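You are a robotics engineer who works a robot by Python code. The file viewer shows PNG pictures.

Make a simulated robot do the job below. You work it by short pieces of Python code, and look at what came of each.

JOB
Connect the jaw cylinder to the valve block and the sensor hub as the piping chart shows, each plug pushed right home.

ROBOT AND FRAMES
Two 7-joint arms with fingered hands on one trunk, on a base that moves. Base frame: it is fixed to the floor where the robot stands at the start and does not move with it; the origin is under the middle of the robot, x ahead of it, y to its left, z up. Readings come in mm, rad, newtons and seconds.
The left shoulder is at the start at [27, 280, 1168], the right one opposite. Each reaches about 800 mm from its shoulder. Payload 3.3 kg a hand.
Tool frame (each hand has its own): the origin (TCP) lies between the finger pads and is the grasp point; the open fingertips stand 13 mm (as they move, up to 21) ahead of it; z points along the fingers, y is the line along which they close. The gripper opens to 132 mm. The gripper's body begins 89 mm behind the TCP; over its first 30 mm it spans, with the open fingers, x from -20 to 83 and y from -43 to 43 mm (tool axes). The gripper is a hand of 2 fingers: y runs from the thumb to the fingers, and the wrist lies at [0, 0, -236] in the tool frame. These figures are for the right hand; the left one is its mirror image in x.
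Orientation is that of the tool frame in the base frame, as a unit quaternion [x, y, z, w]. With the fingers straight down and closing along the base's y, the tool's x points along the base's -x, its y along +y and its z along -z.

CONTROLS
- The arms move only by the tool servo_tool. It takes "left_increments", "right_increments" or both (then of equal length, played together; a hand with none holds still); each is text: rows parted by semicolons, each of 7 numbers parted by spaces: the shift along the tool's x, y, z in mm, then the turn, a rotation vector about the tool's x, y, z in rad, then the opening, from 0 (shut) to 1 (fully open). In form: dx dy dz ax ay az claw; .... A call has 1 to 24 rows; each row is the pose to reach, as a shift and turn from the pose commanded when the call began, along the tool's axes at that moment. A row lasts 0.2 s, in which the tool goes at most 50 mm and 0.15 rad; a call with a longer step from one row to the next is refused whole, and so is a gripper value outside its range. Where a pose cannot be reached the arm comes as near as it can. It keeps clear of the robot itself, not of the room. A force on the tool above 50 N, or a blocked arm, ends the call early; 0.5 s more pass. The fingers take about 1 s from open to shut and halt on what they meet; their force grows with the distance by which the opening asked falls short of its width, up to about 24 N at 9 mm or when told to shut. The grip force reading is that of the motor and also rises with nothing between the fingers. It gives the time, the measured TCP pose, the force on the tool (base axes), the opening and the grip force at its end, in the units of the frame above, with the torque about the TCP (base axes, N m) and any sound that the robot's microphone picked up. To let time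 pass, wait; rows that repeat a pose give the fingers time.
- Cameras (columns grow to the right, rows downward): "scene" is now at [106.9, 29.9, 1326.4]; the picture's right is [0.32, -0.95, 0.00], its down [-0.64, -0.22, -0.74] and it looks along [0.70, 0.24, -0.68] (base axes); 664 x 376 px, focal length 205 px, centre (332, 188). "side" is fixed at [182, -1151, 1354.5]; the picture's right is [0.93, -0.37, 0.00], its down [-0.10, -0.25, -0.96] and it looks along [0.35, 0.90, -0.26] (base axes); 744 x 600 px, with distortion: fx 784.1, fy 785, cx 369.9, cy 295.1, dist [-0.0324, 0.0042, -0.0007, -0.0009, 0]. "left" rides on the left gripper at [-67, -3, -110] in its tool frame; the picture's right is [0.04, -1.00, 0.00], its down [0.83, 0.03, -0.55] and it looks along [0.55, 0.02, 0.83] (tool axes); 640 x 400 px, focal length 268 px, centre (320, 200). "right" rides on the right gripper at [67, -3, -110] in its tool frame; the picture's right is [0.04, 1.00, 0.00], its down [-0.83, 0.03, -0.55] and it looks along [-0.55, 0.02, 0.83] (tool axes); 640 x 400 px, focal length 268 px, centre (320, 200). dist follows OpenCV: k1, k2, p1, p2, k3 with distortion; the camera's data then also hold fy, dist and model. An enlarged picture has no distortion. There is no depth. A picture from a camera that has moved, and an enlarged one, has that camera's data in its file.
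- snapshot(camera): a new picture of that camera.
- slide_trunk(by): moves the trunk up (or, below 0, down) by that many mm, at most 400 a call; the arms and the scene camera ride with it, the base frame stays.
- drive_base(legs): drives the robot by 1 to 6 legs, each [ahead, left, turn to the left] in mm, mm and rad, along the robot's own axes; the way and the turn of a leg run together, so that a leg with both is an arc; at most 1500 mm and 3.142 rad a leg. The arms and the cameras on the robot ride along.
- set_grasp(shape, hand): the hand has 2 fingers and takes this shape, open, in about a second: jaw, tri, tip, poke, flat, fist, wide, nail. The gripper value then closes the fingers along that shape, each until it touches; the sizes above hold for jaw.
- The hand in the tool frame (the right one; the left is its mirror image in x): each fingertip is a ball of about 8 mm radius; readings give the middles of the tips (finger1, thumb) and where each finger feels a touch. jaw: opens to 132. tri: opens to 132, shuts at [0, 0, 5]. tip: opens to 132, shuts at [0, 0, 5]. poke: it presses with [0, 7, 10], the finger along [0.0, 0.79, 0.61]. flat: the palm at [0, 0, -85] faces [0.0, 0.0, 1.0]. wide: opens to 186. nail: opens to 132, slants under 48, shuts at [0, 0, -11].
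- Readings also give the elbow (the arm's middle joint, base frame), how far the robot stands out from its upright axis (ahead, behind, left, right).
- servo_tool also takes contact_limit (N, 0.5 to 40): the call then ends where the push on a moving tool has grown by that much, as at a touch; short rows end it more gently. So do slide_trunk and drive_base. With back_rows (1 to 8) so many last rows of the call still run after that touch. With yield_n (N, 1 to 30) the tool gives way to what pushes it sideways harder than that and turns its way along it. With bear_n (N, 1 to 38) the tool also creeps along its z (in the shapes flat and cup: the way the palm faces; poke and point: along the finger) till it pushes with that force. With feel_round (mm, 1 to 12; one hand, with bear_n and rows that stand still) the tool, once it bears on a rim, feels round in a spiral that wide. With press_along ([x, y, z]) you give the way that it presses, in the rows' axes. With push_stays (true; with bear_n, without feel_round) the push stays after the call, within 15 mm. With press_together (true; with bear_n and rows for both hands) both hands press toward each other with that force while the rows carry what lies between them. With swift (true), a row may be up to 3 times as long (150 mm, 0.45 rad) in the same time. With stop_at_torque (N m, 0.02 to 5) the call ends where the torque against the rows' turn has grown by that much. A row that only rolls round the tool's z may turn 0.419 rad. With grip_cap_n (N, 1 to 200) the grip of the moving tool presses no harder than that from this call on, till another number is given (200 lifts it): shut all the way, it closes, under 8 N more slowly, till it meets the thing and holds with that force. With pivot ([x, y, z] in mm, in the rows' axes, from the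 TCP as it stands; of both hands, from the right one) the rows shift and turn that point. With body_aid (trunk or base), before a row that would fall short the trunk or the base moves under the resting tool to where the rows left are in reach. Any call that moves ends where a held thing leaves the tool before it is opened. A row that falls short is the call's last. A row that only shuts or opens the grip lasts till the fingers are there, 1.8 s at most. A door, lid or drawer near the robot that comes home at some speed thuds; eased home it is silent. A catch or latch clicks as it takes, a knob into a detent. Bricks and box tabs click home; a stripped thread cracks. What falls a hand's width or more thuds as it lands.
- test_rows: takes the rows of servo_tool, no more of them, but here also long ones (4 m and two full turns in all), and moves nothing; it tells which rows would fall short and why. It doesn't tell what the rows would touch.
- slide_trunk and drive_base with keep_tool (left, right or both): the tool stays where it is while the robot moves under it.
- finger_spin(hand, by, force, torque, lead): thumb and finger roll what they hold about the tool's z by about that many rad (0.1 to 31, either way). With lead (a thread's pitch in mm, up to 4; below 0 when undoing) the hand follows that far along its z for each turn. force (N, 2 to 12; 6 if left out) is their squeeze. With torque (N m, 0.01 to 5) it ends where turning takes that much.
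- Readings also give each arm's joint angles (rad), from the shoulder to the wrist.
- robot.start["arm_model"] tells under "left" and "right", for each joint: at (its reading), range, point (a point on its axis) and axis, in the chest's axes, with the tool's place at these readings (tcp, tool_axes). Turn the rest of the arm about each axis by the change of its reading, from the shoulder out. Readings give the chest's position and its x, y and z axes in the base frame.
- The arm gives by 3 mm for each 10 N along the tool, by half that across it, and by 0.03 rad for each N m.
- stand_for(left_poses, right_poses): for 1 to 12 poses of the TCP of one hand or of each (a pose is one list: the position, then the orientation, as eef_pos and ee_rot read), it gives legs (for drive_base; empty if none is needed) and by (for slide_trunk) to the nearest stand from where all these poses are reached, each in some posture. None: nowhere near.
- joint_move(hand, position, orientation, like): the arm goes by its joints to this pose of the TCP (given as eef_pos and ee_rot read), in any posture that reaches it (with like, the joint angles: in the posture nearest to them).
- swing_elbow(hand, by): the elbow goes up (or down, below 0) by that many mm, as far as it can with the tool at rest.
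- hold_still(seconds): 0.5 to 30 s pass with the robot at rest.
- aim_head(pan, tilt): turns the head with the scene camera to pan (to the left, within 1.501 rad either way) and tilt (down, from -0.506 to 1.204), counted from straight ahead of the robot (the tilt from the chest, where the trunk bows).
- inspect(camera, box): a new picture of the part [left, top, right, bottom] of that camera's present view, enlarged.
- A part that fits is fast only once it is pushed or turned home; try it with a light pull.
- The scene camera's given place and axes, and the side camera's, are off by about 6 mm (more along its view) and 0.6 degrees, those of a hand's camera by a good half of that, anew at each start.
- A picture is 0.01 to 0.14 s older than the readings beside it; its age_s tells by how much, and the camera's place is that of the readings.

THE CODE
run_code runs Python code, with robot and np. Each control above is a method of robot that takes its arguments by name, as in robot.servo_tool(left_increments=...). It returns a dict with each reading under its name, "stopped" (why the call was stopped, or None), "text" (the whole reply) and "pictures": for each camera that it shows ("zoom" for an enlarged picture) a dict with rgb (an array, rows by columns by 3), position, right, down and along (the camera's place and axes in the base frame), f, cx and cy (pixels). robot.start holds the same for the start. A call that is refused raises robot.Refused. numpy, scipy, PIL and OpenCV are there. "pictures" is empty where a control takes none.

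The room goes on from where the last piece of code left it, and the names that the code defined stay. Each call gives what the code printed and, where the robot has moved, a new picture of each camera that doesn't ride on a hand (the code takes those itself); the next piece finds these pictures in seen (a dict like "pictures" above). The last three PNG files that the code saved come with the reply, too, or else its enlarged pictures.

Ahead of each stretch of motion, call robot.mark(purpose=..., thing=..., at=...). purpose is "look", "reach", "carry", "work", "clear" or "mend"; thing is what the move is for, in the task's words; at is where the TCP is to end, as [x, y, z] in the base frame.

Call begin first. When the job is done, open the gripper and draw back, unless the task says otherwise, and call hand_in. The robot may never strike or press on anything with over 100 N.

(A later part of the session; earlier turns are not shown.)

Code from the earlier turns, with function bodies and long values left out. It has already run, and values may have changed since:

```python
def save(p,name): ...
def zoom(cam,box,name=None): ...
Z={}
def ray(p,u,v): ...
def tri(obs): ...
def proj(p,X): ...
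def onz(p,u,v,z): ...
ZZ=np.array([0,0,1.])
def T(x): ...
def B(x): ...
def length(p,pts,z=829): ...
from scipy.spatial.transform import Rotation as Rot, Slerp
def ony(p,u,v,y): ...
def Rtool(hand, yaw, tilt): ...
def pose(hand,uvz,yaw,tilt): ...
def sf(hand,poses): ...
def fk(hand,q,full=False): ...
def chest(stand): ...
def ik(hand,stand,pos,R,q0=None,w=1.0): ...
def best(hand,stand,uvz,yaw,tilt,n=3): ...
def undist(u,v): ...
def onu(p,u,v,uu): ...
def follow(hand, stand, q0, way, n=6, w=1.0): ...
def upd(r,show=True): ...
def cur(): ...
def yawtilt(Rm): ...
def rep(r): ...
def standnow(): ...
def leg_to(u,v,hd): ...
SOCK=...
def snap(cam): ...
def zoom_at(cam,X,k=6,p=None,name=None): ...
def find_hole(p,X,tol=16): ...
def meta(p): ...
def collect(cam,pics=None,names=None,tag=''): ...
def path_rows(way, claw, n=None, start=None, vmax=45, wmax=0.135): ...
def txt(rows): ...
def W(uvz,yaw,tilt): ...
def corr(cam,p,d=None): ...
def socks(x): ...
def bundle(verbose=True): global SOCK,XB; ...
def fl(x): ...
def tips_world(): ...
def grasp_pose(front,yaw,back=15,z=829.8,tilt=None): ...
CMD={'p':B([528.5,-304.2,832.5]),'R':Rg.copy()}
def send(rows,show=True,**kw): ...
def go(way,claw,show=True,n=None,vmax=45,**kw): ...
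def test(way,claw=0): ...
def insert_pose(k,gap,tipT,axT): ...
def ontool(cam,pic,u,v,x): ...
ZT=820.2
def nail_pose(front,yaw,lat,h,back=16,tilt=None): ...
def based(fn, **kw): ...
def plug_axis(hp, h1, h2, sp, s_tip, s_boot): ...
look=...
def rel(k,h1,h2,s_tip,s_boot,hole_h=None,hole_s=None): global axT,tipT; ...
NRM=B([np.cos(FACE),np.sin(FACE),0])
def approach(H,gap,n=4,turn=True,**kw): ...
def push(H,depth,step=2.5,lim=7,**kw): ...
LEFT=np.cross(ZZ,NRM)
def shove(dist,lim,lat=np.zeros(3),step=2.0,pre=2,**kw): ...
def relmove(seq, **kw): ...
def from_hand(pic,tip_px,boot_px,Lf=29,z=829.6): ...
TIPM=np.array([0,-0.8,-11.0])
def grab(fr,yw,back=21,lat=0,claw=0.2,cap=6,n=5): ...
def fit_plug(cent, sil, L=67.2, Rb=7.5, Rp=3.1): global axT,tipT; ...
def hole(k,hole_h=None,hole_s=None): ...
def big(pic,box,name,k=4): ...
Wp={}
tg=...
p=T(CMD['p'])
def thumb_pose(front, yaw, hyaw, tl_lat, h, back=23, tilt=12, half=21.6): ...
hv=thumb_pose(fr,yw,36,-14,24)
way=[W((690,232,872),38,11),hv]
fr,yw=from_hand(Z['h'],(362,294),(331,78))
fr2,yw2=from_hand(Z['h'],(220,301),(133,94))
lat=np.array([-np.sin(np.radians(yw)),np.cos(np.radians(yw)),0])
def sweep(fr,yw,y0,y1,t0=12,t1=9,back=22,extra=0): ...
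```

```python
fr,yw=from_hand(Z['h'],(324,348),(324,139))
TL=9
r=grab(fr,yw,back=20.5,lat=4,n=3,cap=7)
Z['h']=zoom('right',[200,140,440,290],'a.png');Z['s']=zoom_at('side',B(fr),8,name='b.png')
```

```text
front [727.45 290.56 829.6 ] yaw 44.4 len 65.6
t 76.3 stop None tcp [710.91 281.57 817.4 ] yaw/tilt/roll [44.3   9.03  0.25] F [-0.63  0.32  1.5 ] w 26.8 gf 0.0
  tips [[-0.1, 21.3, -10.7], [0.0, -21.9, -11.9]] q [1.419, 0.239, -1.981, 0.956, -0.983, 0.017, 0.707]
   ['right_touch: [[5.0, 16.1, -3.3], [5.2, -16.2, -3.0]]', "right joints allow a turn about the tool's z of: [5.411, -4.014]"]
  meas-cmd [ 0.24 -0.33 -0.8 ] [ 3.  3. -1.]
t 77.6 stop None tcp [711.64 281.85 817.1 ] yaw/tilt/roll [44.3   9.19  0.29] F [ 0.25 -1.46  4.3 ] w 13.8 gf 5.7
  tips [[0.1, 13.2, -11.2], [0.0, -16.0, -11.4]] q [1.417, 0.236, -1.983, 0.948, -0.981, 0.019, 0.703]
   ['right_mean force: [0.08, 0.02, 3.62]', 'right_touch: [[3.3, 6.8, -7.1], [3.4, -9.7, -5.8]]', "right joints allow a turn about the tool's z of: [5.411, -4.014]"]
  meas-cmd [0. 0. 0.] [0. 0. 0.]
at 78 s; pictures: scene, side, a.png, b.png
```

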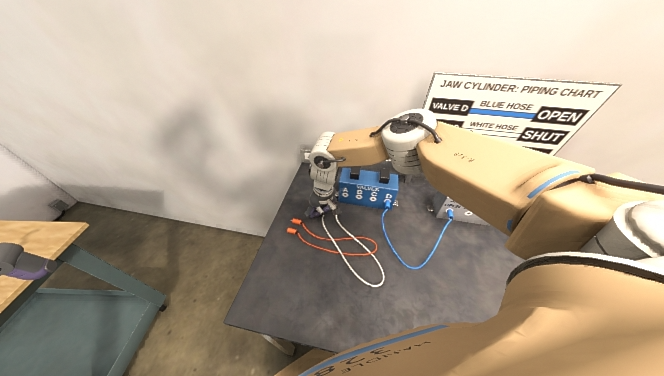

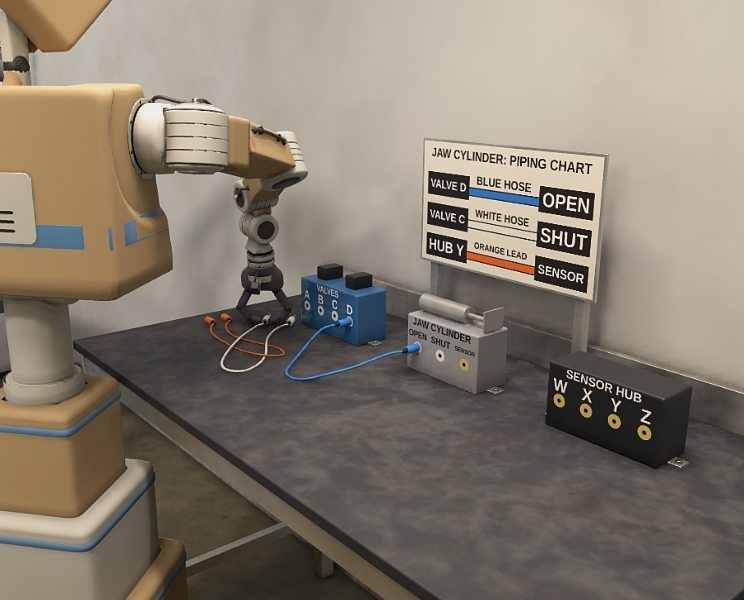

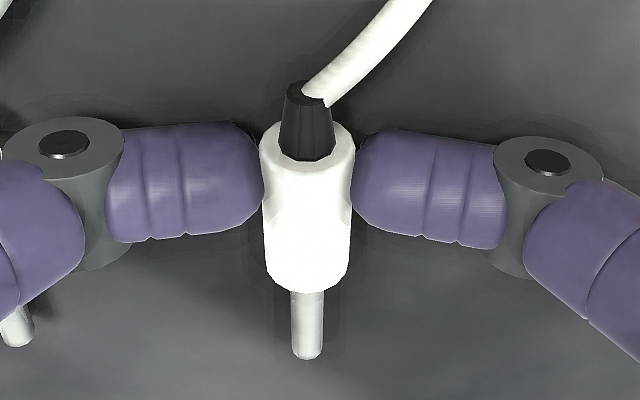

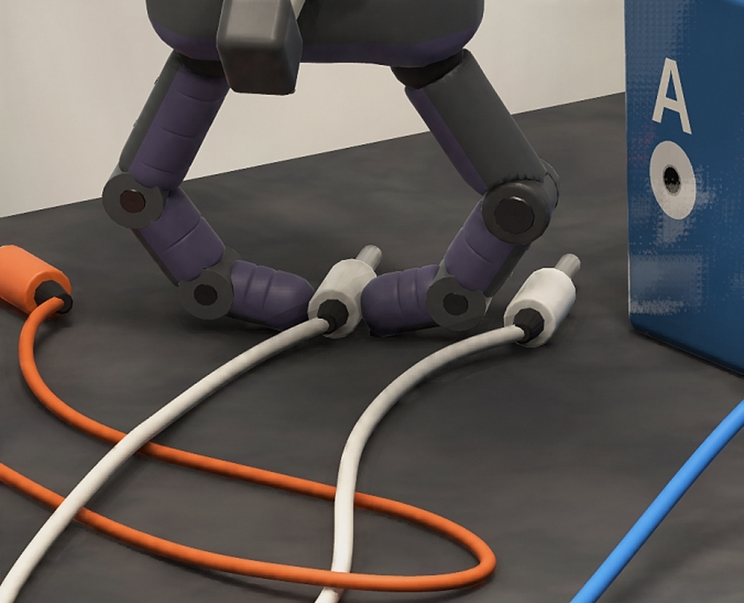

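```python
p=T(CMD['p'])
way=[W(p+[-3,-2,25],44,9),W((672,215,915),38,9),W((650,80,985),22,9),W((655,-70,985),8,9)]
rest=[W((640,-220,940),0,9),W((610,-350,890),-10,9)]
rows=path_rows(way,0,start=(CMD['p'],CMD['R']),n=20);tr=robot.test_rows(right_increments=txt(rows))['text'];print(tr)
test(way+rest)
if tr.startswith('every'):
    robot.mark(purpose='carry',thing='white hose plug to SHUT',at=fl(B([705,-211,860])))
    r=send(rows)
    zoom('side',[180,220,440,430],'a.png');zoom('scene',[260,150,540,310],'b.png');Z['h']=zoom('right',[200,140,440,290],'c.png')
```

```text
right hand would fall short: row 18, 19, 20 (row 18: joint 3, 5 at its end (1 is at the shoulder); short by 4.0 mm and 0.0 rad; another posture of the arm reaches the last pose; with body_aid the robot looks for a place from which the rows are in reach)
right fingertips at the last pose, as now bent (base frame): [[635.0, 155.0, 995.0], [648.0, 129.0, 996.0]]
24 right hand would fall short: row 14, 15, 16, 17, 18, 19, 20, 21, 22, 23, 24 (row 14: joint 3, 5 at its end (1 is at the shoulder); short by 33.0 mm and 0.035 rad; another posture of the arm reaches the last pose; with body_aid the robot looks for a place from which the rows are in reach)
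right fingertips at the last pose, as now bent (base frame): [[686.0, -124.0, 901.0], [690.0, -152.0, 902.0]]
at 78 s; pictures: scene, side
```

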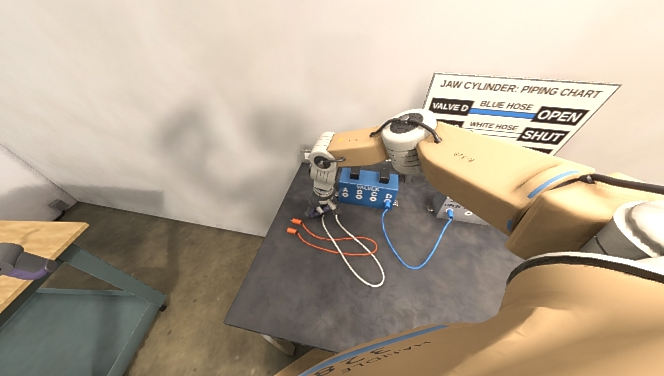

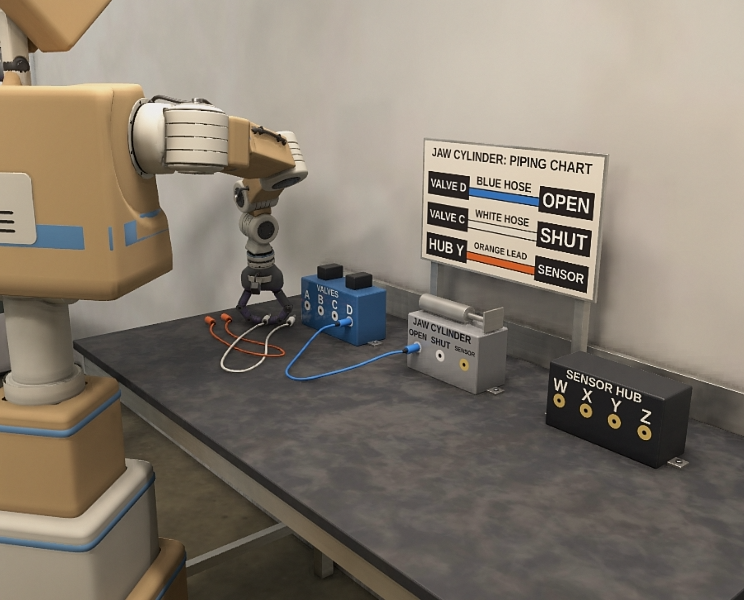

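```python
tipT=np.array([-50.0,-1.7,-5.0]);axT=np.array([-0.988,0,0.156])
pi,Ri=insert_pose('SHUT',11,tipT,axT)
def tst(way,n=24):
    rows=path_rows(way,0,start=(CMD['p'],CMD['R']),n=n);t=robot.test_rows(right_increments=txt(rows))['text'];print(t.split('\n')[0][:200]);return t.startswith('every')
for zz,uu in((930,665),(910,660),(900,680)):
    way=[W(p+[-3,-2,25],44,9),W((675,205,zz-25),38,9),W((uu,70,zz),26,9),W((uu,-80,zz),16,9),W((uu-15,-220,zz-25),10,9),W((uu-45,-340,875),5,9)]
    print(zz,uu);tst(way[:4]);tst(way);tst(way+[(pi,Ri)])
```

```text
930 665
every row is in reach
every row is in reach
every row is in reach
910 660
every row is in reach
every row is in reach
every row is in reach
900 680
every row is in reach
every row is in reach
every row is in reach
at 78 s; pictures: scene, side
```

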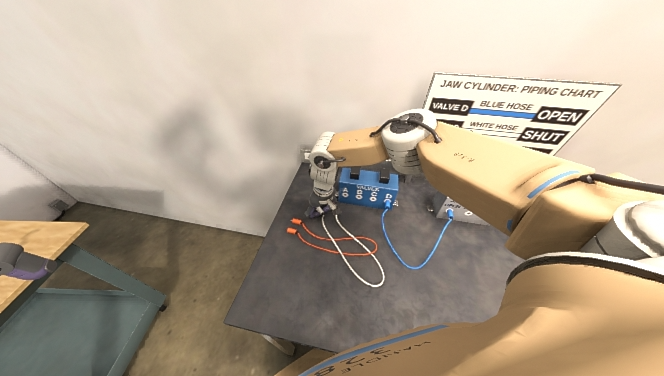

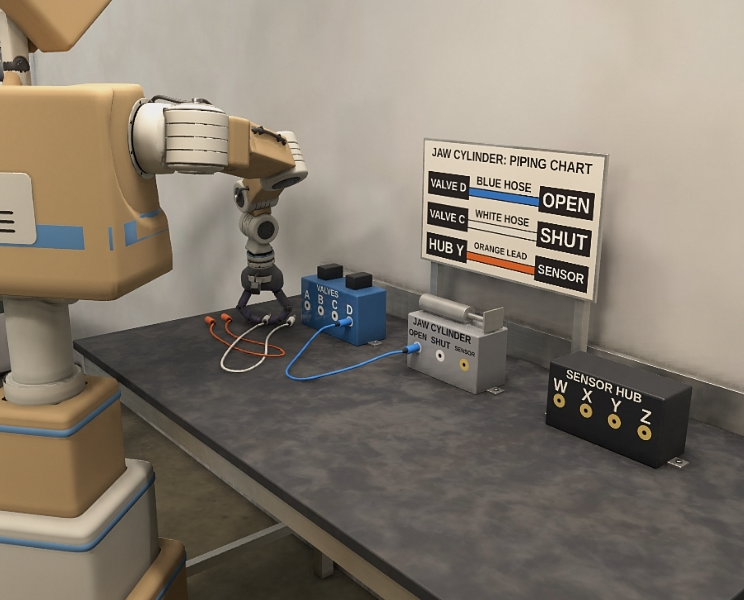

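```python
way=[W(p+[-3,-2,25],44,9),W((672,205,908),38,9),W((655,70,935),26,9),W((655,-80,932),16,9)]
if tst(way,18):
    robot.mark(purpose='carry',thing='white hose plug to SHUT',at=fl(pi))
    r=go(way,0,n=18)
    zoom('side',[180,220,440,430],'a.png');zoom('scene',[260,150,540,310],'b.png');Z['h']=zoom('right',[200,140,440,290],'c.png')
```

```text
every row is in reach
t 82.4 stop None tcp [652.5 -81.5 930.4] yaw/tilt/roll [16.15  8.71 -0.21] F [-0.6  0.1 -0.1] w 10.2 gf 2.9
  tips [[0.2, 12.5, -11.1], [1.2, -14.9, -10.5]] q [1.859, 1.593, -1.986, 2.365, -1.422, -0.25, 1.168]
   ['right_touch: [[-0.6, 6.3, -9.8], [-0.8, -8.1, -9.4]]', "right joints allow a turn about the tool's z of: [1.745, -4.189]"]
  meas-cmd [-2.5 -1.5 -1.6] [-5.  4.  3.]
at 82 s; pictures: scene, side, a.png, b.png, c.png
```

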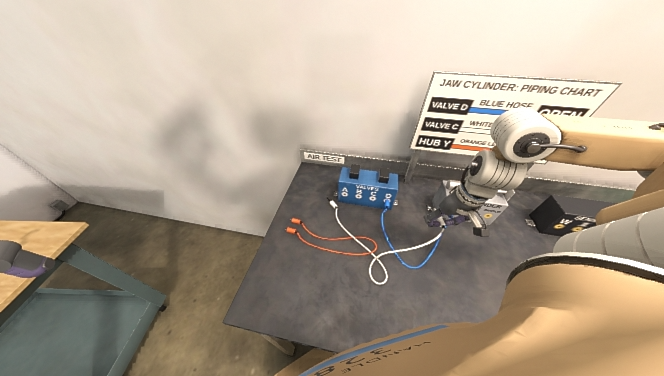

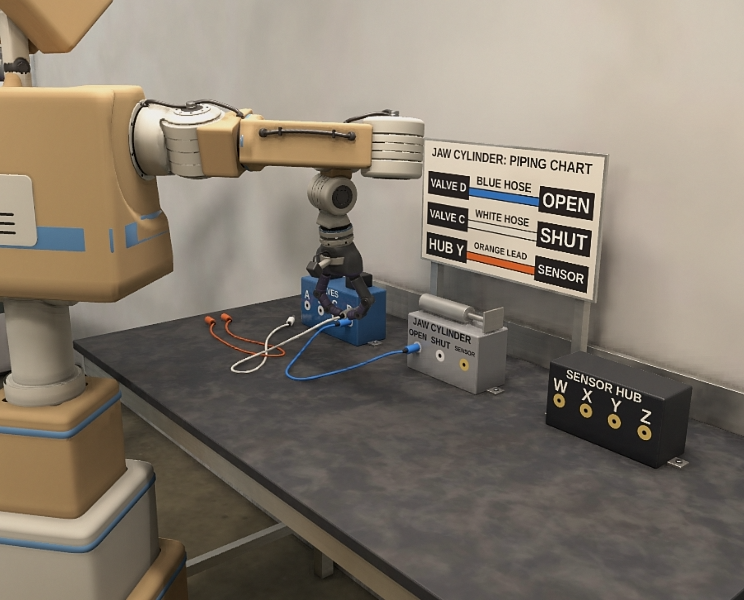

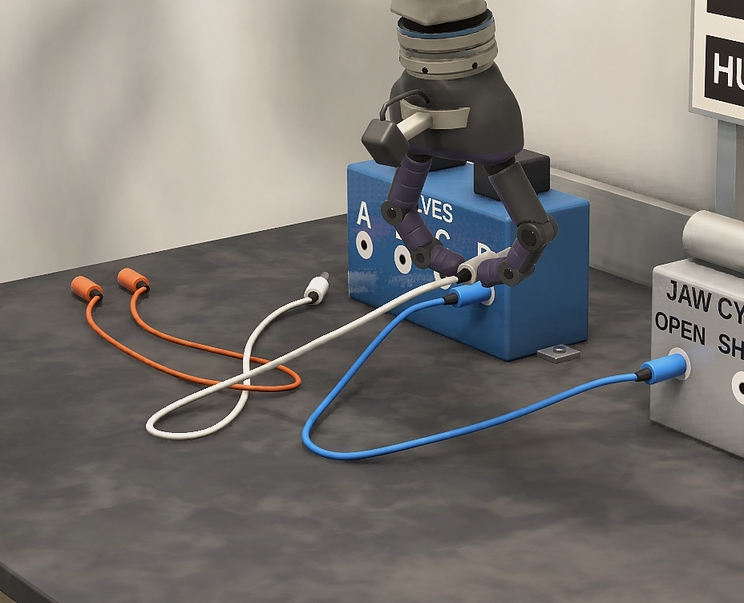

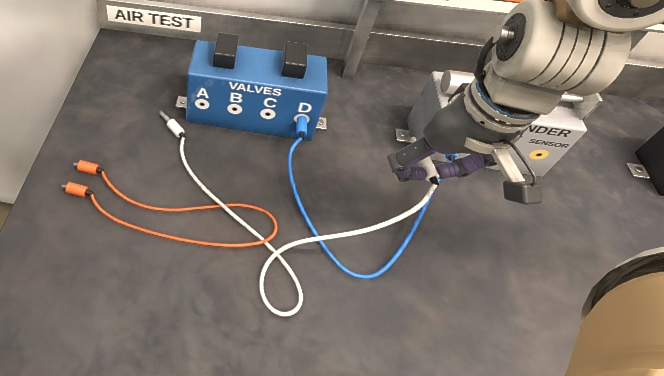

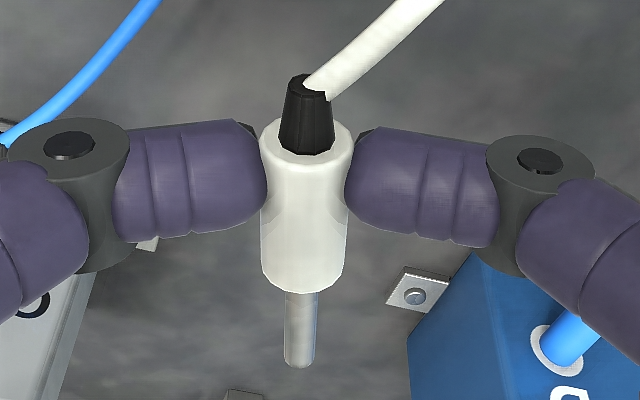

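```python
way=[W((645,-200,918),10,9),W((630,-300,890),6,9)]
if tst(way,11):
    robot.mark(purpose='carry',thing='white hose plug to SHUT',at=fl(pi))
    r=go(way,0,n=11)
    zoom('side',[180,220,440,430],'a.png');zoom('scene',[260,150,540,310],'b.png');Z['h']=zoom('right',[200,140,440,290],'c.png')
```

```text
every row is in reach
t 84.9 stop None tcp [ 628.84 -298.82  888.5 ] yaw/tilt/roll [ 6.18  9.02 -0.11] F [ 0.73 -0.04 -0.3 ] w 10.2 gf 3.2
  tips [[0.2, 12.5, -11.1], [1.2, -14.9, -10.5]] q [1.499, 2.234, -1.906, 1.974, -1.028, -0.155, 0.278]
   ['right_touch: [[0.0, 5.8, -10.6], [-0.1, -8.6, -9.6]]', "right joints allow a turn about the tool's z of: [2.793, -3.491]"]
  meas-cmd [-1.16  1.18 -1.5 ] [-2. -1.  3.]
at 85 s; pictures: scene, side, a.png, b.png, c.png
```

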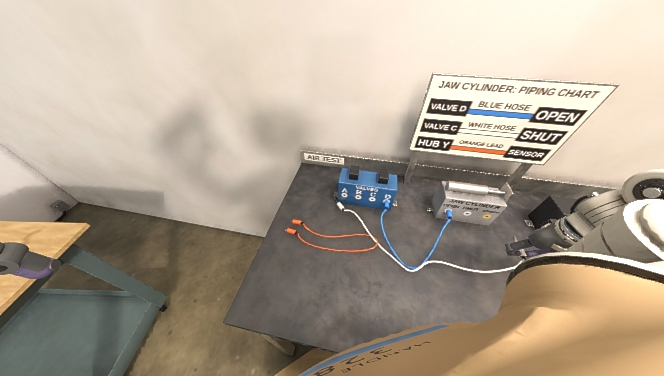

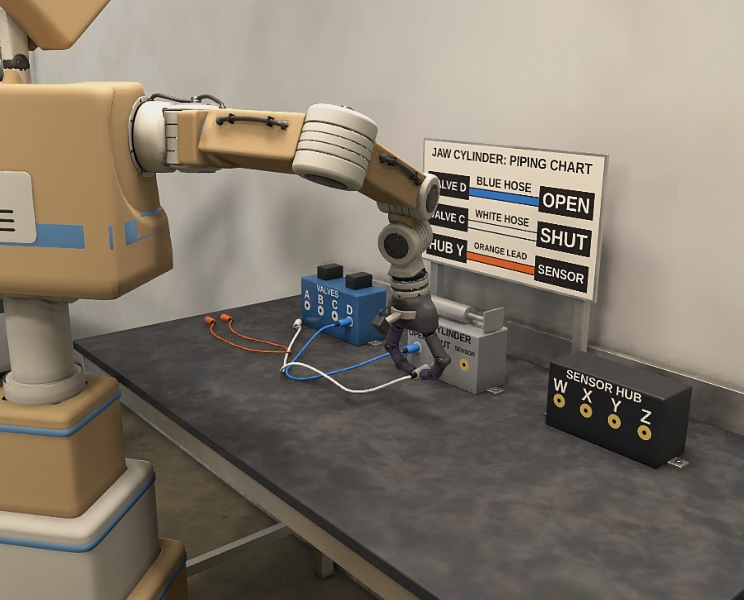

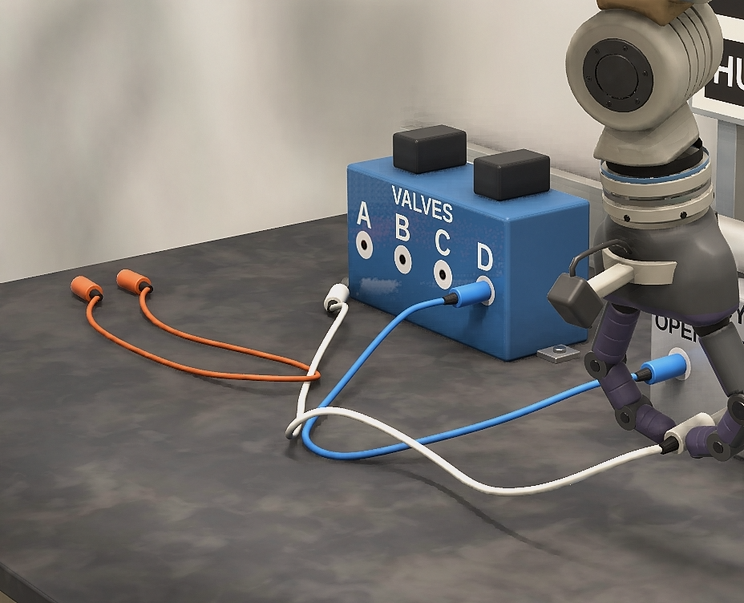

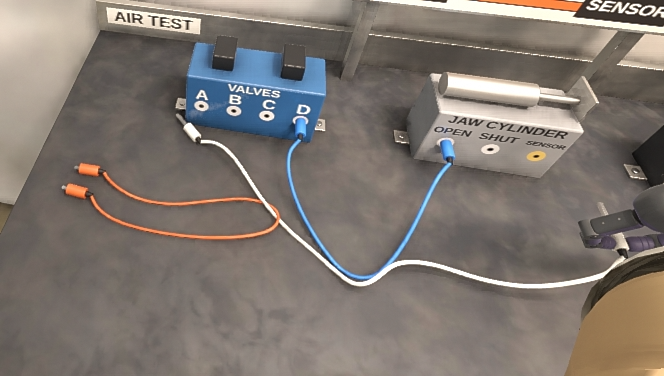

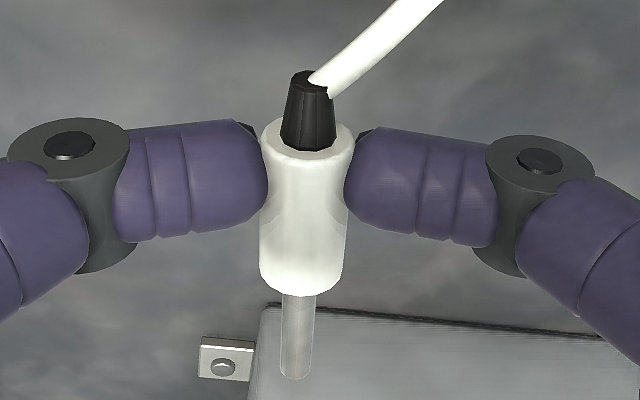

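```python
def rolled(k,gap,roll):
    pi,Ri=insert_pose(k,gap,tipT,axT);Rr=Rot.from_rotvec(NRM*np.radians(roll)).as_matrix()@Ri
    return SOCK[k]-gap*NRM-Rr@tipT,Rr
tipT=np.array([-50.0,-2.5,-7.5]);axT=np.array([-0.994,-0.01,0.11]);axT/=np.linalg.norm(axT)
pi,Ri=rolled('SHUT',12,6);print(T(pi),yawtilt(Ri))
way=[(pi-24*NRM-12*LEFT+6*ZZ,Ri),(pi,Ri)]
if tst(way,9):
    robot.mark(purpose='carry',thing='white hose plug to SHUT',at=fl(pi))
    r=go(way,0,n=9)
    hp,sp=look('SHUT',2.4)
    zoom('scene',[260,150,540,310],'c.png')
```

```text
[ 707.5  -207.15  859.43] [-0.11  6.41  6.01]
every row is in reach
t 87.2 stop None tcp [ 705.78 -207.39  857.9 ] yaw/tilt/roll [0.07 6.58 5.78] F [-0.1  -0.28  0.4 ] w 10.2 gf 2.9
  tips [[0.2, 12.5, -11.1], [1.2, -14.9, -10.5]] q [1.604, 1.833, -2.063, 1.782, -0.958, -0.086, 0.611]
   ['right_touch: [[-0.1, 6.1, -9.8], [0.4, -8.2, -9.8]]', "right joints allow a turn about the tool's z of: [2.443, -3.665]"]
  meas-cmd [-1.72 -0.24 -1.53] [-4. -3.  3.]
right pred tip [321.1  253.38] pred boot [331.75   7.5 ] pred hole [320.17 292.01] found [319.73 290.66]
side pred tip [426.93 273.12] pred boot [206.7  339.99] pred hole [470.58 254.27] found None
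at 87 s; pictures: scene, side, a.png, b.png, c.png
```

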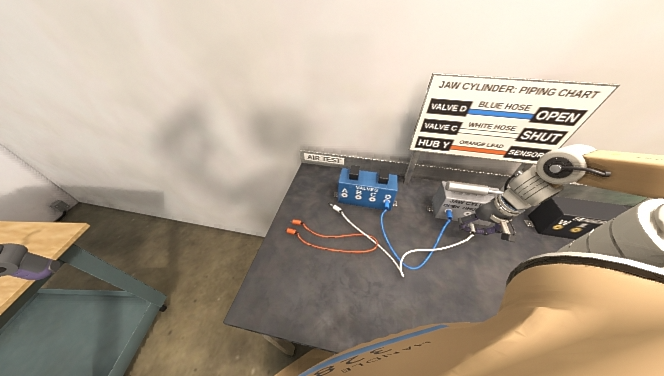

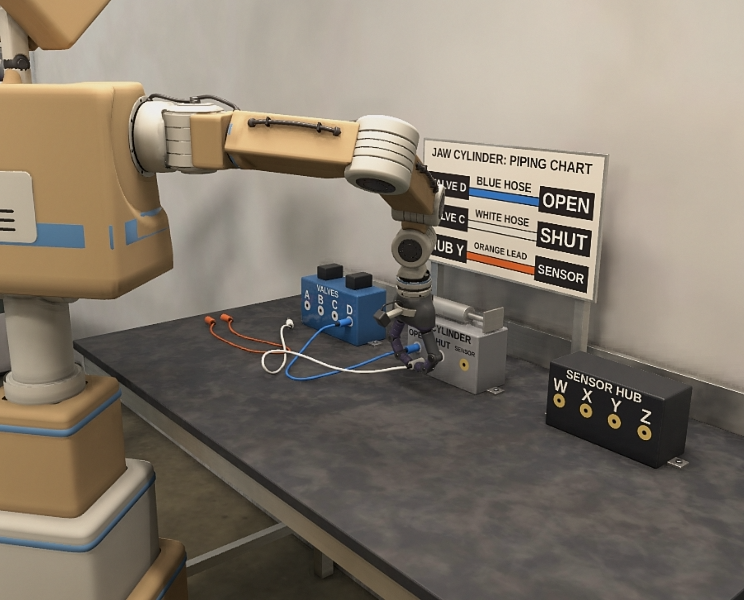

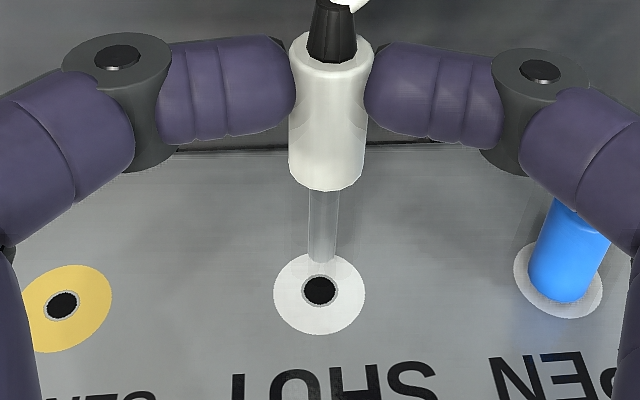

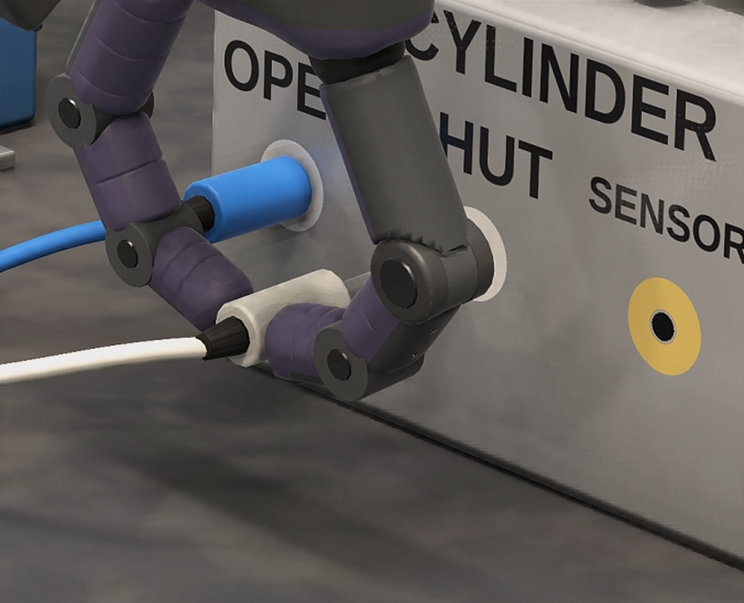

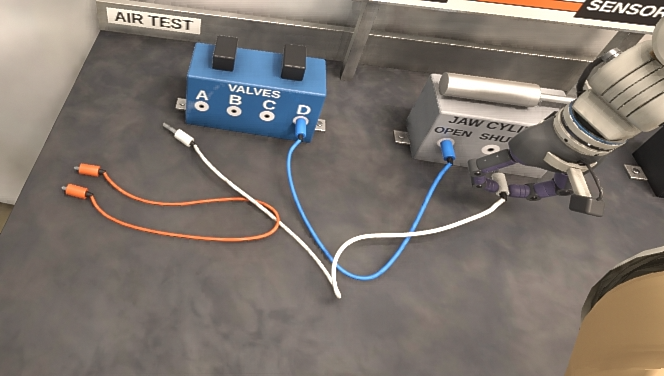

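```python
big(Z['sp'],(180,250,380,390),'a.png');big(Z['hp'],(250,0,390,340),'b.png',3)
```

```text
at 87 s; pictures: a.png, b.png
```

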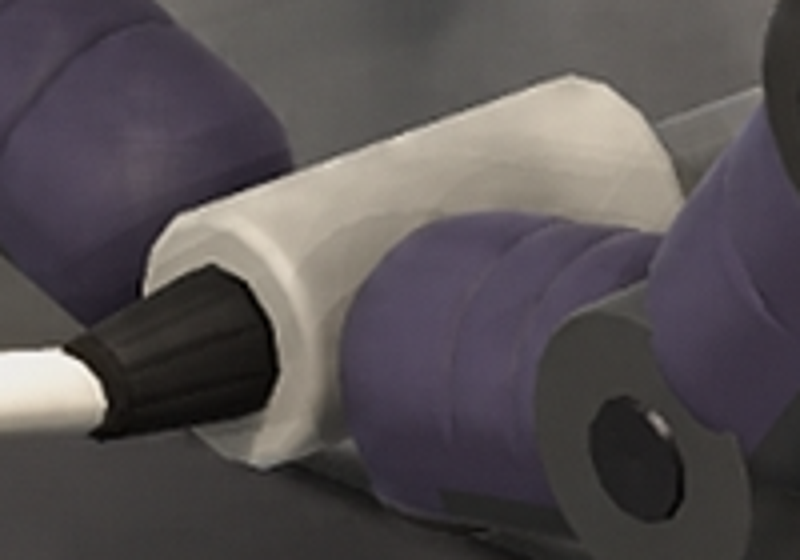

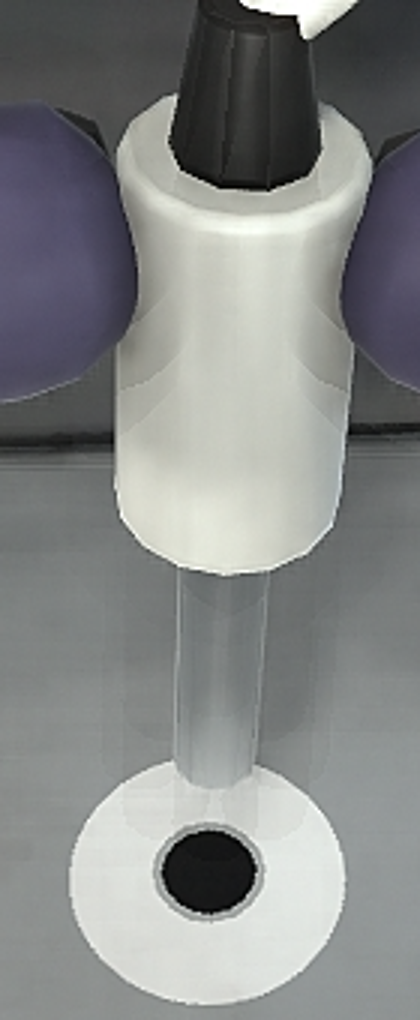

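```python
hp,sp=Z['hp'],Z['sp']
fit_plug([('side',sp,0,(200.75,347.75),0.4),('right',hp,0,(334.3,-1),(0.4,1.2)),('right',hp,67.2,(321.3,253),(0.3,1.0))],
 [('side',sp,(230,301.25),'b'),('side',sp,(318.75,269.5),'b'),('side',sp,(248.75,366.75),'b'),('side',sp,(365,273.25),'p'),('right',hp,(288.7,123.3),'b'),('right',hp,(288,163.3),'b'),('right',hp,(367.7,120),'b'),('right',hp,(363.7,165),'b'),
  ('right',hp,(309.3,196.7),'p'),('right',hp,(308.3,250),'p'),('right',hp,(339,196.7),'p'),('right',hp,(334.3,251.7),'p')])
H=hole('SHUT')
robot.mark(purpose='work',thing='white hose plug into SHUT',at=fl(cur()[0]+42*NRM))
r=approach(H,2.5,n=5)
hp,sp=look('SHUT',2.4)
big(Z['hp'],(250,150,390,340),'c.png',4)
```

```text
tip [ 753.45 -211.29  872.49] yaw -1.1 pitch 3.1 R 7.38 res [-0.1  0.1  0.1 -0.5 -0.2  0.9  0.1  0.1  0.3  0.4 -0.6  0.2 -0.5  0.2 -0.4 -1.3 -0.5 -1.6 -0.4]
tipT [-49.05  -2.47  -9.39] axT [-1.   -0.02  0.06]
hole [ 768.24 -211.35  872.16] resid in hand [-0.    1.33] hole-tip (along,left,up) [14.79  0.12 -0.33]
t 88.5 stop None tcp [ 717.64 -207.29  860.3 ] yaw/tilt/roll [0.22 3.21 5.86] F [ 0.54  0.35 -1.4 ] w 10.2 gf 3.6
  tips [[0.2, 12.5, -11.1], [1.2, -14.9, -10.5]] q [1.602, 1.751, -2.039, 1.663, -1.021, 0.009, 0.595]
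   ['right_touch: [[-0.3, 5.2, -10.0], [-0.2, -8.4, -9.8]]', "right joints allow a turn about the tool's z of: [2.443, -3.665]"]
  meas-cmd [-1.4   0.23 -1.43] [-3.  1.  4.]
right pred tip [320.35 257.27] pred boot [334.34  -6.12] pred hole [318.18 263.77] found None
side pred tip [422.26 280.1 ] pred boot [203.73 344.13] pred hole [430.68 278.4 ] found None
at 89 s; pictures: scene, side, a.png, b.png, c.png
```

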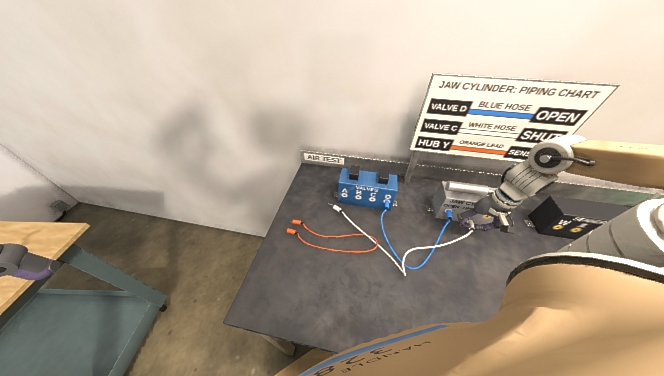

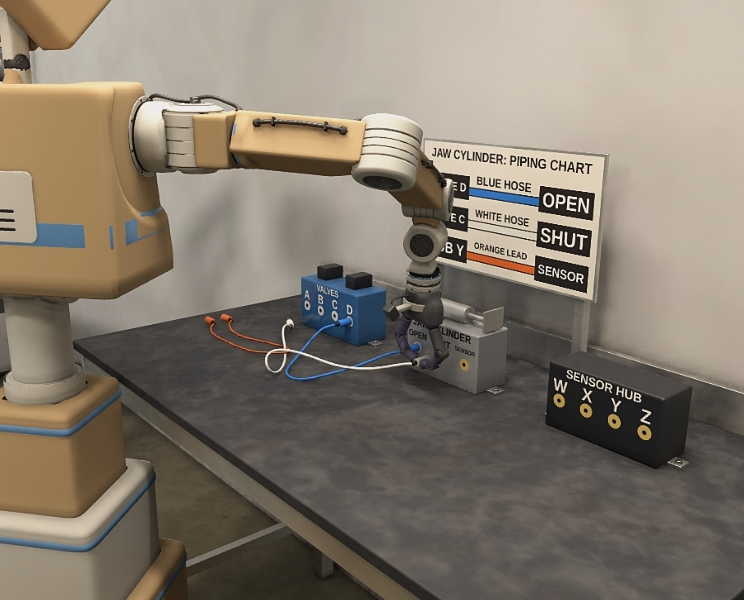

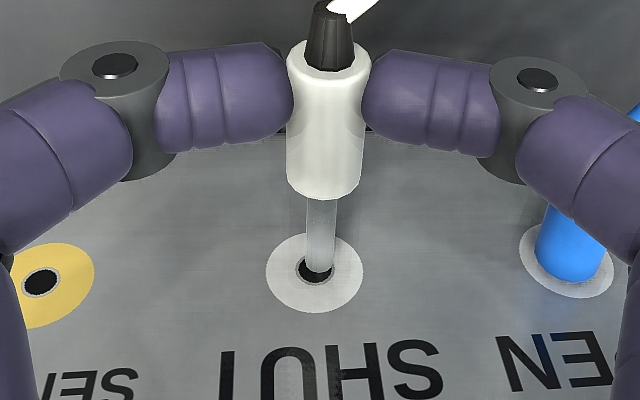

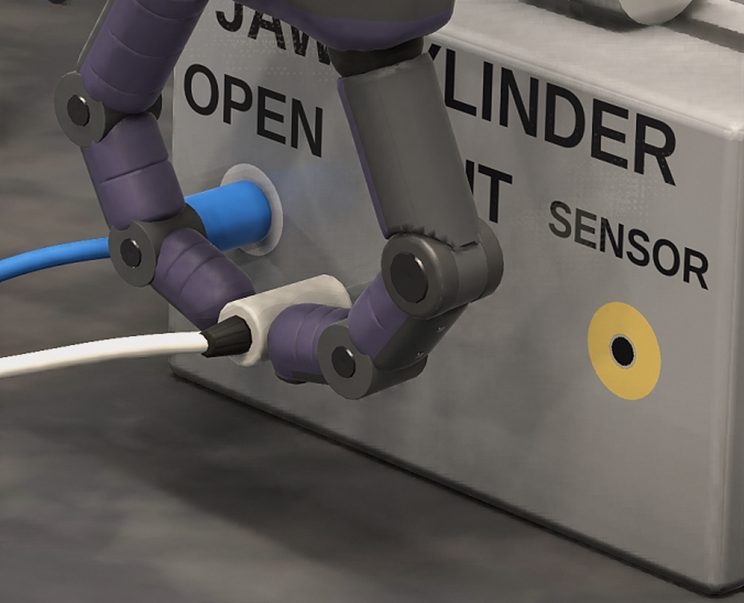

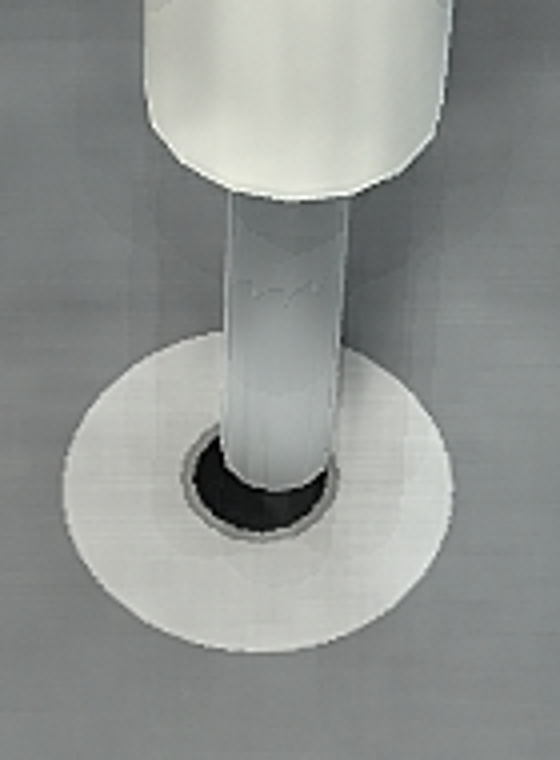

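```python
r=shove(11,5,lat=-0.85*LEFT-0.7*ZZ,step=2.5,pre=1)
Z['hp']=zoom('right',[200,140,440,290],'c.png')
if not r['stopped']:
    r=shove(26,20,step=2,pre=2,grip_cap_n=24)
Z['hp']=zoom('right',[200,140,440,290],'a.png');Z['sp']=zoom_at('side',SOCK['SHUT']-20*NRM,8,name='b.png')
print([proj(corr('side',Z['sp']),SOCK['SHUT']-d*NRM) for d in(0,28,38,42)])
```

```text
t 90.2 stop None tcp [ 729.15 -207.61  860.8 ] yaw/tilt/roll [0.22 3.19 5.75] F [ 0.06 -0.76 -0.9 ] w 10.2 gf 3.0
  tips [[0.2, 12.5, -11.1], [1.2, -14.9, -10.5]] q [1.597, 1.717, -2.039, 1.611, -1.016, 0.033, 0.583]
   ['right_touch: [[0.1, 6.2, -9.8], [0.5, -8.2, -9.9]]', "right joints allow a turn about the tool's z of: [2.443, -3.491]"]
  meas-cmd [-0.88  0.9  -0.23] [-5.  1.  4.]
  tip depth 9.376647257529127
t 93.6 stop None tcp [ 751.05 -210.28  860.3 ] yaw/tilt/roll [0.2  2.94 5.67] F [-9.92  1.57  0.9 ] w 8.7 gf 24.0
  tips [[-0.4, 11.2, -10.6], [0.4, -12.7, -13.0]] q [1.58, 1.639, -2.042, 1.48, -1.004, 0.098, 0.552]
   ['right_touch: [[-0.1, 7.4, -11.5], [0.2, -8.4, -11.3]]', "right joints allow a turn about the tool's z of: [2.443, -3.491]", 'heard: snap']
  meas-cmd [-4.97 -1.46 -0.73] [-7.  5.  4.]
  tip depth 31.358159101077767
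[array([422.68, 278.4 ]), array([333.  , 305.05]), array([300.43, 314.73]), array([287.32, 318.62])]
at 94 s; pictures: scene, side, c.png, a.png, b.png
```

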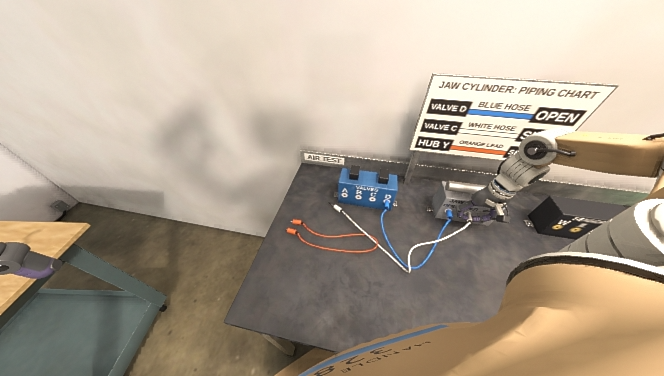

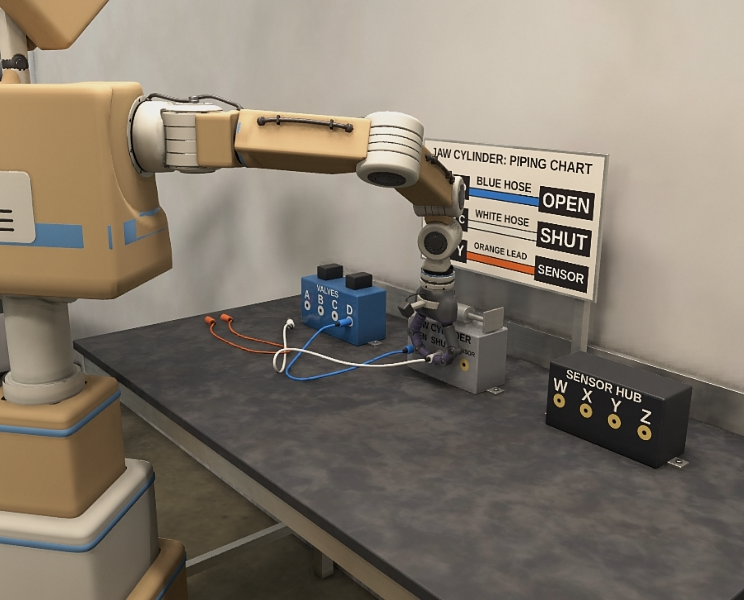

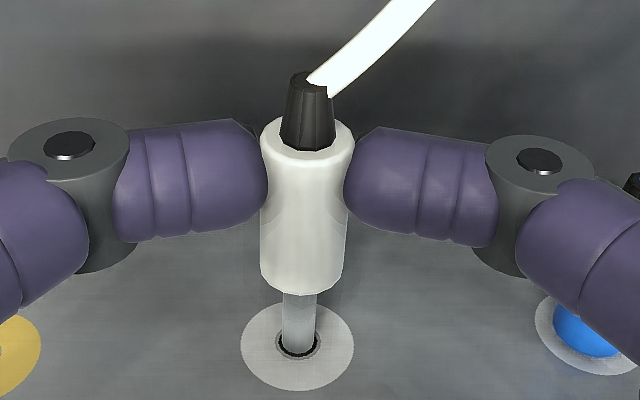

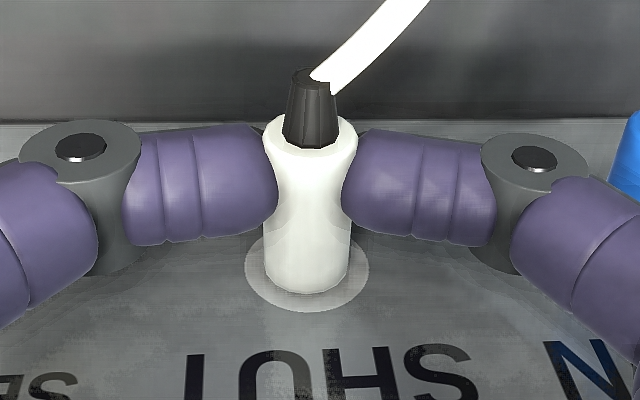

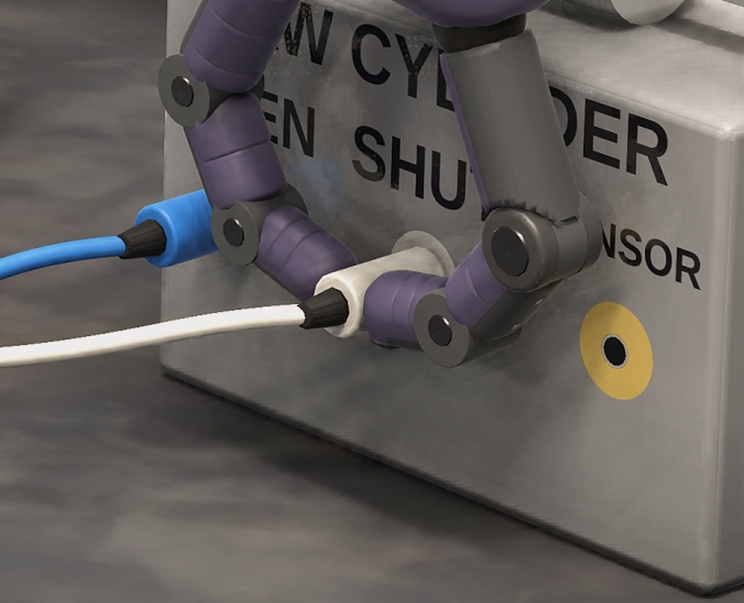

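```python
r=relmove([(-4,0,0,0),(-7.5,0,0,0),(-7.5,0,0,0),(-7.5,0,0,0)])
Z['cw']=zoom('scene',[305,180,415,242],'a.png');Z['sw']=zoom('side',[250,300,343,375],'b.png');zoom('scene',[270,170,500,300],'c.png')
```

```text
t 94.8 stop None tcp [ 749.67 -209.71  860.7 ] yaw/tilt/roll [0.1  3.18 5.75] F [ 4.01 -1.57 -1.  ] w 8.3 gf 24.3
  tips [[-0.4, 11.2, -10.6], [0.3, -14.3, -12.0]] q [1.581, 1.658, -2.032, 1.511, -1.009, 0.08, 0.56]
   ['right_mean force: [2.62, 0.98, -0.07]', 'right_touch: [[0.5, 6.6, -11.1], [-0.8, -7.7, -10.5]]', "right joints allow a turn about the tool's z of: [2.443, -3.491]"]
  meas-cmd [ 1.14 -0.97 -0.33] [-5.  1.  2.]
at 95 s; pictures: scene, side, a.png, b.png, c.png
```

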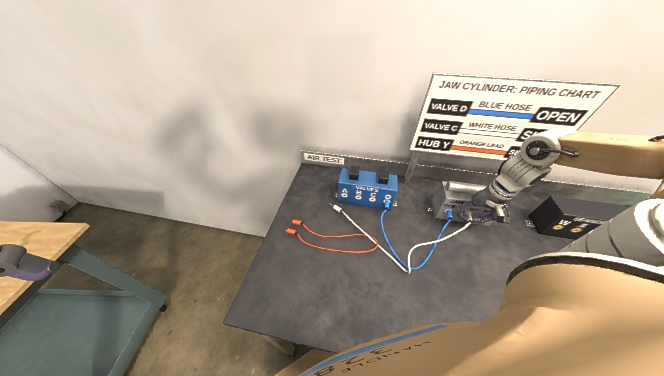

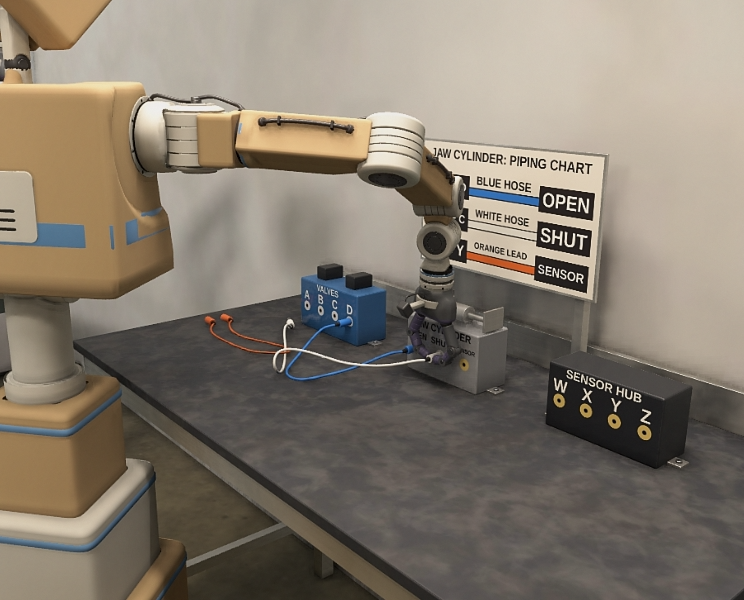

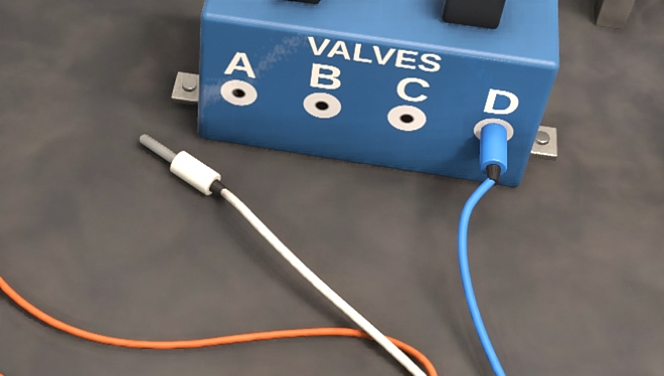

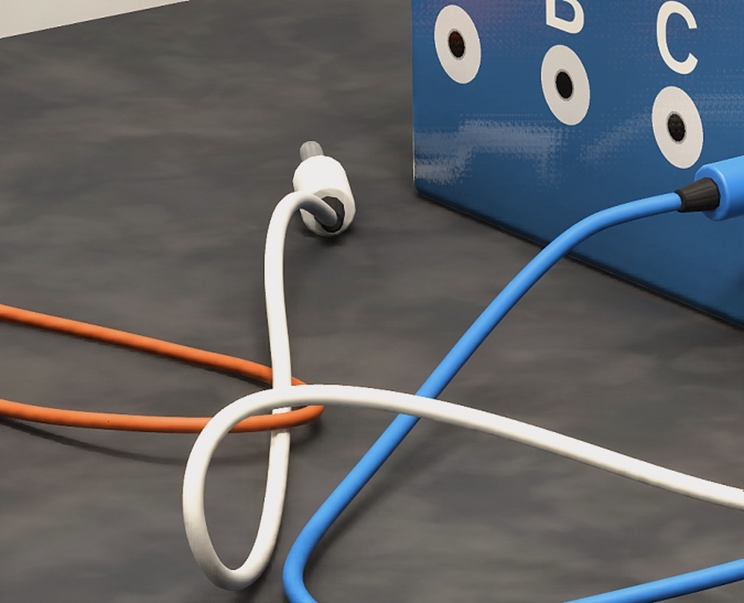

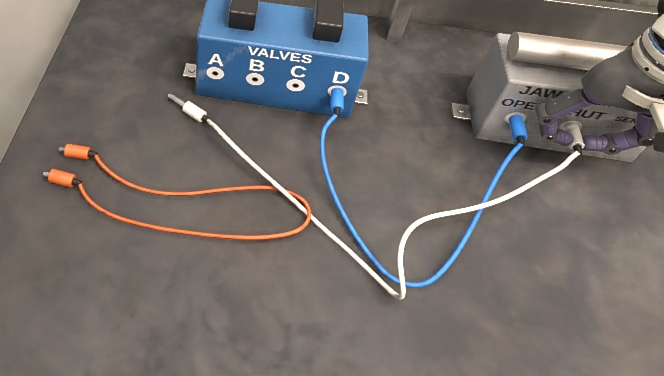

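```python
c=corr('scene',Z['cw']);s=corr('side',Z['sw'])
for nm,a,b in [('tip',(142,138),(311,148)),('boot',(224,192),(331,213))]:
    x,e=tri([(c,*a),(s,*b)]);Wp[nm]=T(x);print(nm,T(x),e)
ax=Wp['tip']-Wp['boot'];Ln=np.linalg.norm(ax);print(Ln,np.degrees(np.arctan2(ax[1],ax[0])),'front',Wp['boot']+ax/Ln*38)
def curve3d(c,cp,s,sp):
    from scipy.interpolate import interp1d
    sp=np.array(sp,float);t=np.r_[0,np.cumsum(np.linalg.norm(np.diff(sp,axis=0),axis=1))];S_=interp1d(t,sp,axis=0)(np.linspace(0,t[-1],200))
    for q in cp:
        b=min((tri([(c,*q),(s,*w)]) for w in S_),key=lambda r:r[1].sum());print(q,T(b[0]),b[1])
curve3d(c,[(236,203),(255,222),(280,247),(310,277),(345,308),(375,335)],s,[(331,213),(315,203),(298,200),(283,210),(275,240),(274,280),(279,340),(283,385),(280,440)])
```

```text
tip [763.48 260.75 829.84] [0.88 0.88]
boot [730.51 203.8  831.28] [1.04 1.04]
65.82032227282939 59.93481193282704 front [749.54 236.68 830.45]
(236, 203) [715.4  195.09 840.72] [0.04 0.04]
(255, 222) [701.47 182.13 844.15] [0.04 0.04]
(280, 247) [687.75 165.96 843.03] [0.01 0.01]
(310, 277) [674.42 147.17 838.  ] [0.04 0.04]
(345, 308) [661.05 126.06 833.52] [0.02 0.02]
(375, 335) [649.96 108.33 829.15] [0.03 0.03]
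at 95 s; pictures: none, as the robot has not moved
```

```python
p=T(CMD['p'])
def ball_pose(uvz,yaw,tilt):
    Rg=Rtool('right',np.radians(yaw),np.radians(tilt));return B(uvz)-Rg@TIPM,Rg
pp=ball_pose((714,194,839.5),35,10)
way=[(CMD['p']-8*NRM+26*ZZ,CMD['R']),W((695,-165,912),6,7),W((665,-30,928),20,9),W((675,130,905),32,10),(pp[0]+26*ZZ-3*NRM,pp[1]),pp]
if tst(way,24):
    robot.mark(purpose='clear',thing='white hose plug in SHUT',at=fl(way[0][0]))
    r=relmove([(1.5,0,0,0.11),(1.5,0,0,0.165)],show=False)
    robot.mark(purpose='reach',thing='white hose, behind its second plug',at=fl(pp[0]))
    r=go(way,(0.165,0.19),n=24)
    Z['h']=zoom('right',[160,120,440,295],'a.png');Z['s']=zoom_at('side',cur()[0]+30*ZZ,6,name='b.png');zoom_at('side',SOCK['SHUT']-20*NRM,8,name='c.png')
```

```text
every row is in reach
t 101.2 stop None tcp [713.25 196.3  828.  ] yaw/tilt/roll [34.79  9.79 -0.19] F [-0.44 -0.38 -0.1 ] w 23.7 gf 0.1
  tips [[0.4, 19.9, -11.4], [0.1, -20.2, -11.4]] q [1.449, 0.552, -1.95, 1.401, -1.011, -0.182, 0.941]
   ["right joints allow a turn about the tool's z of: [2.269, -4.189]"]
  meas-cmd [-1.86  0.55 -0.67] [-5.  1. -4.]
at 101 s; pictures: scene, side, a.png, b.png, c.png
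```

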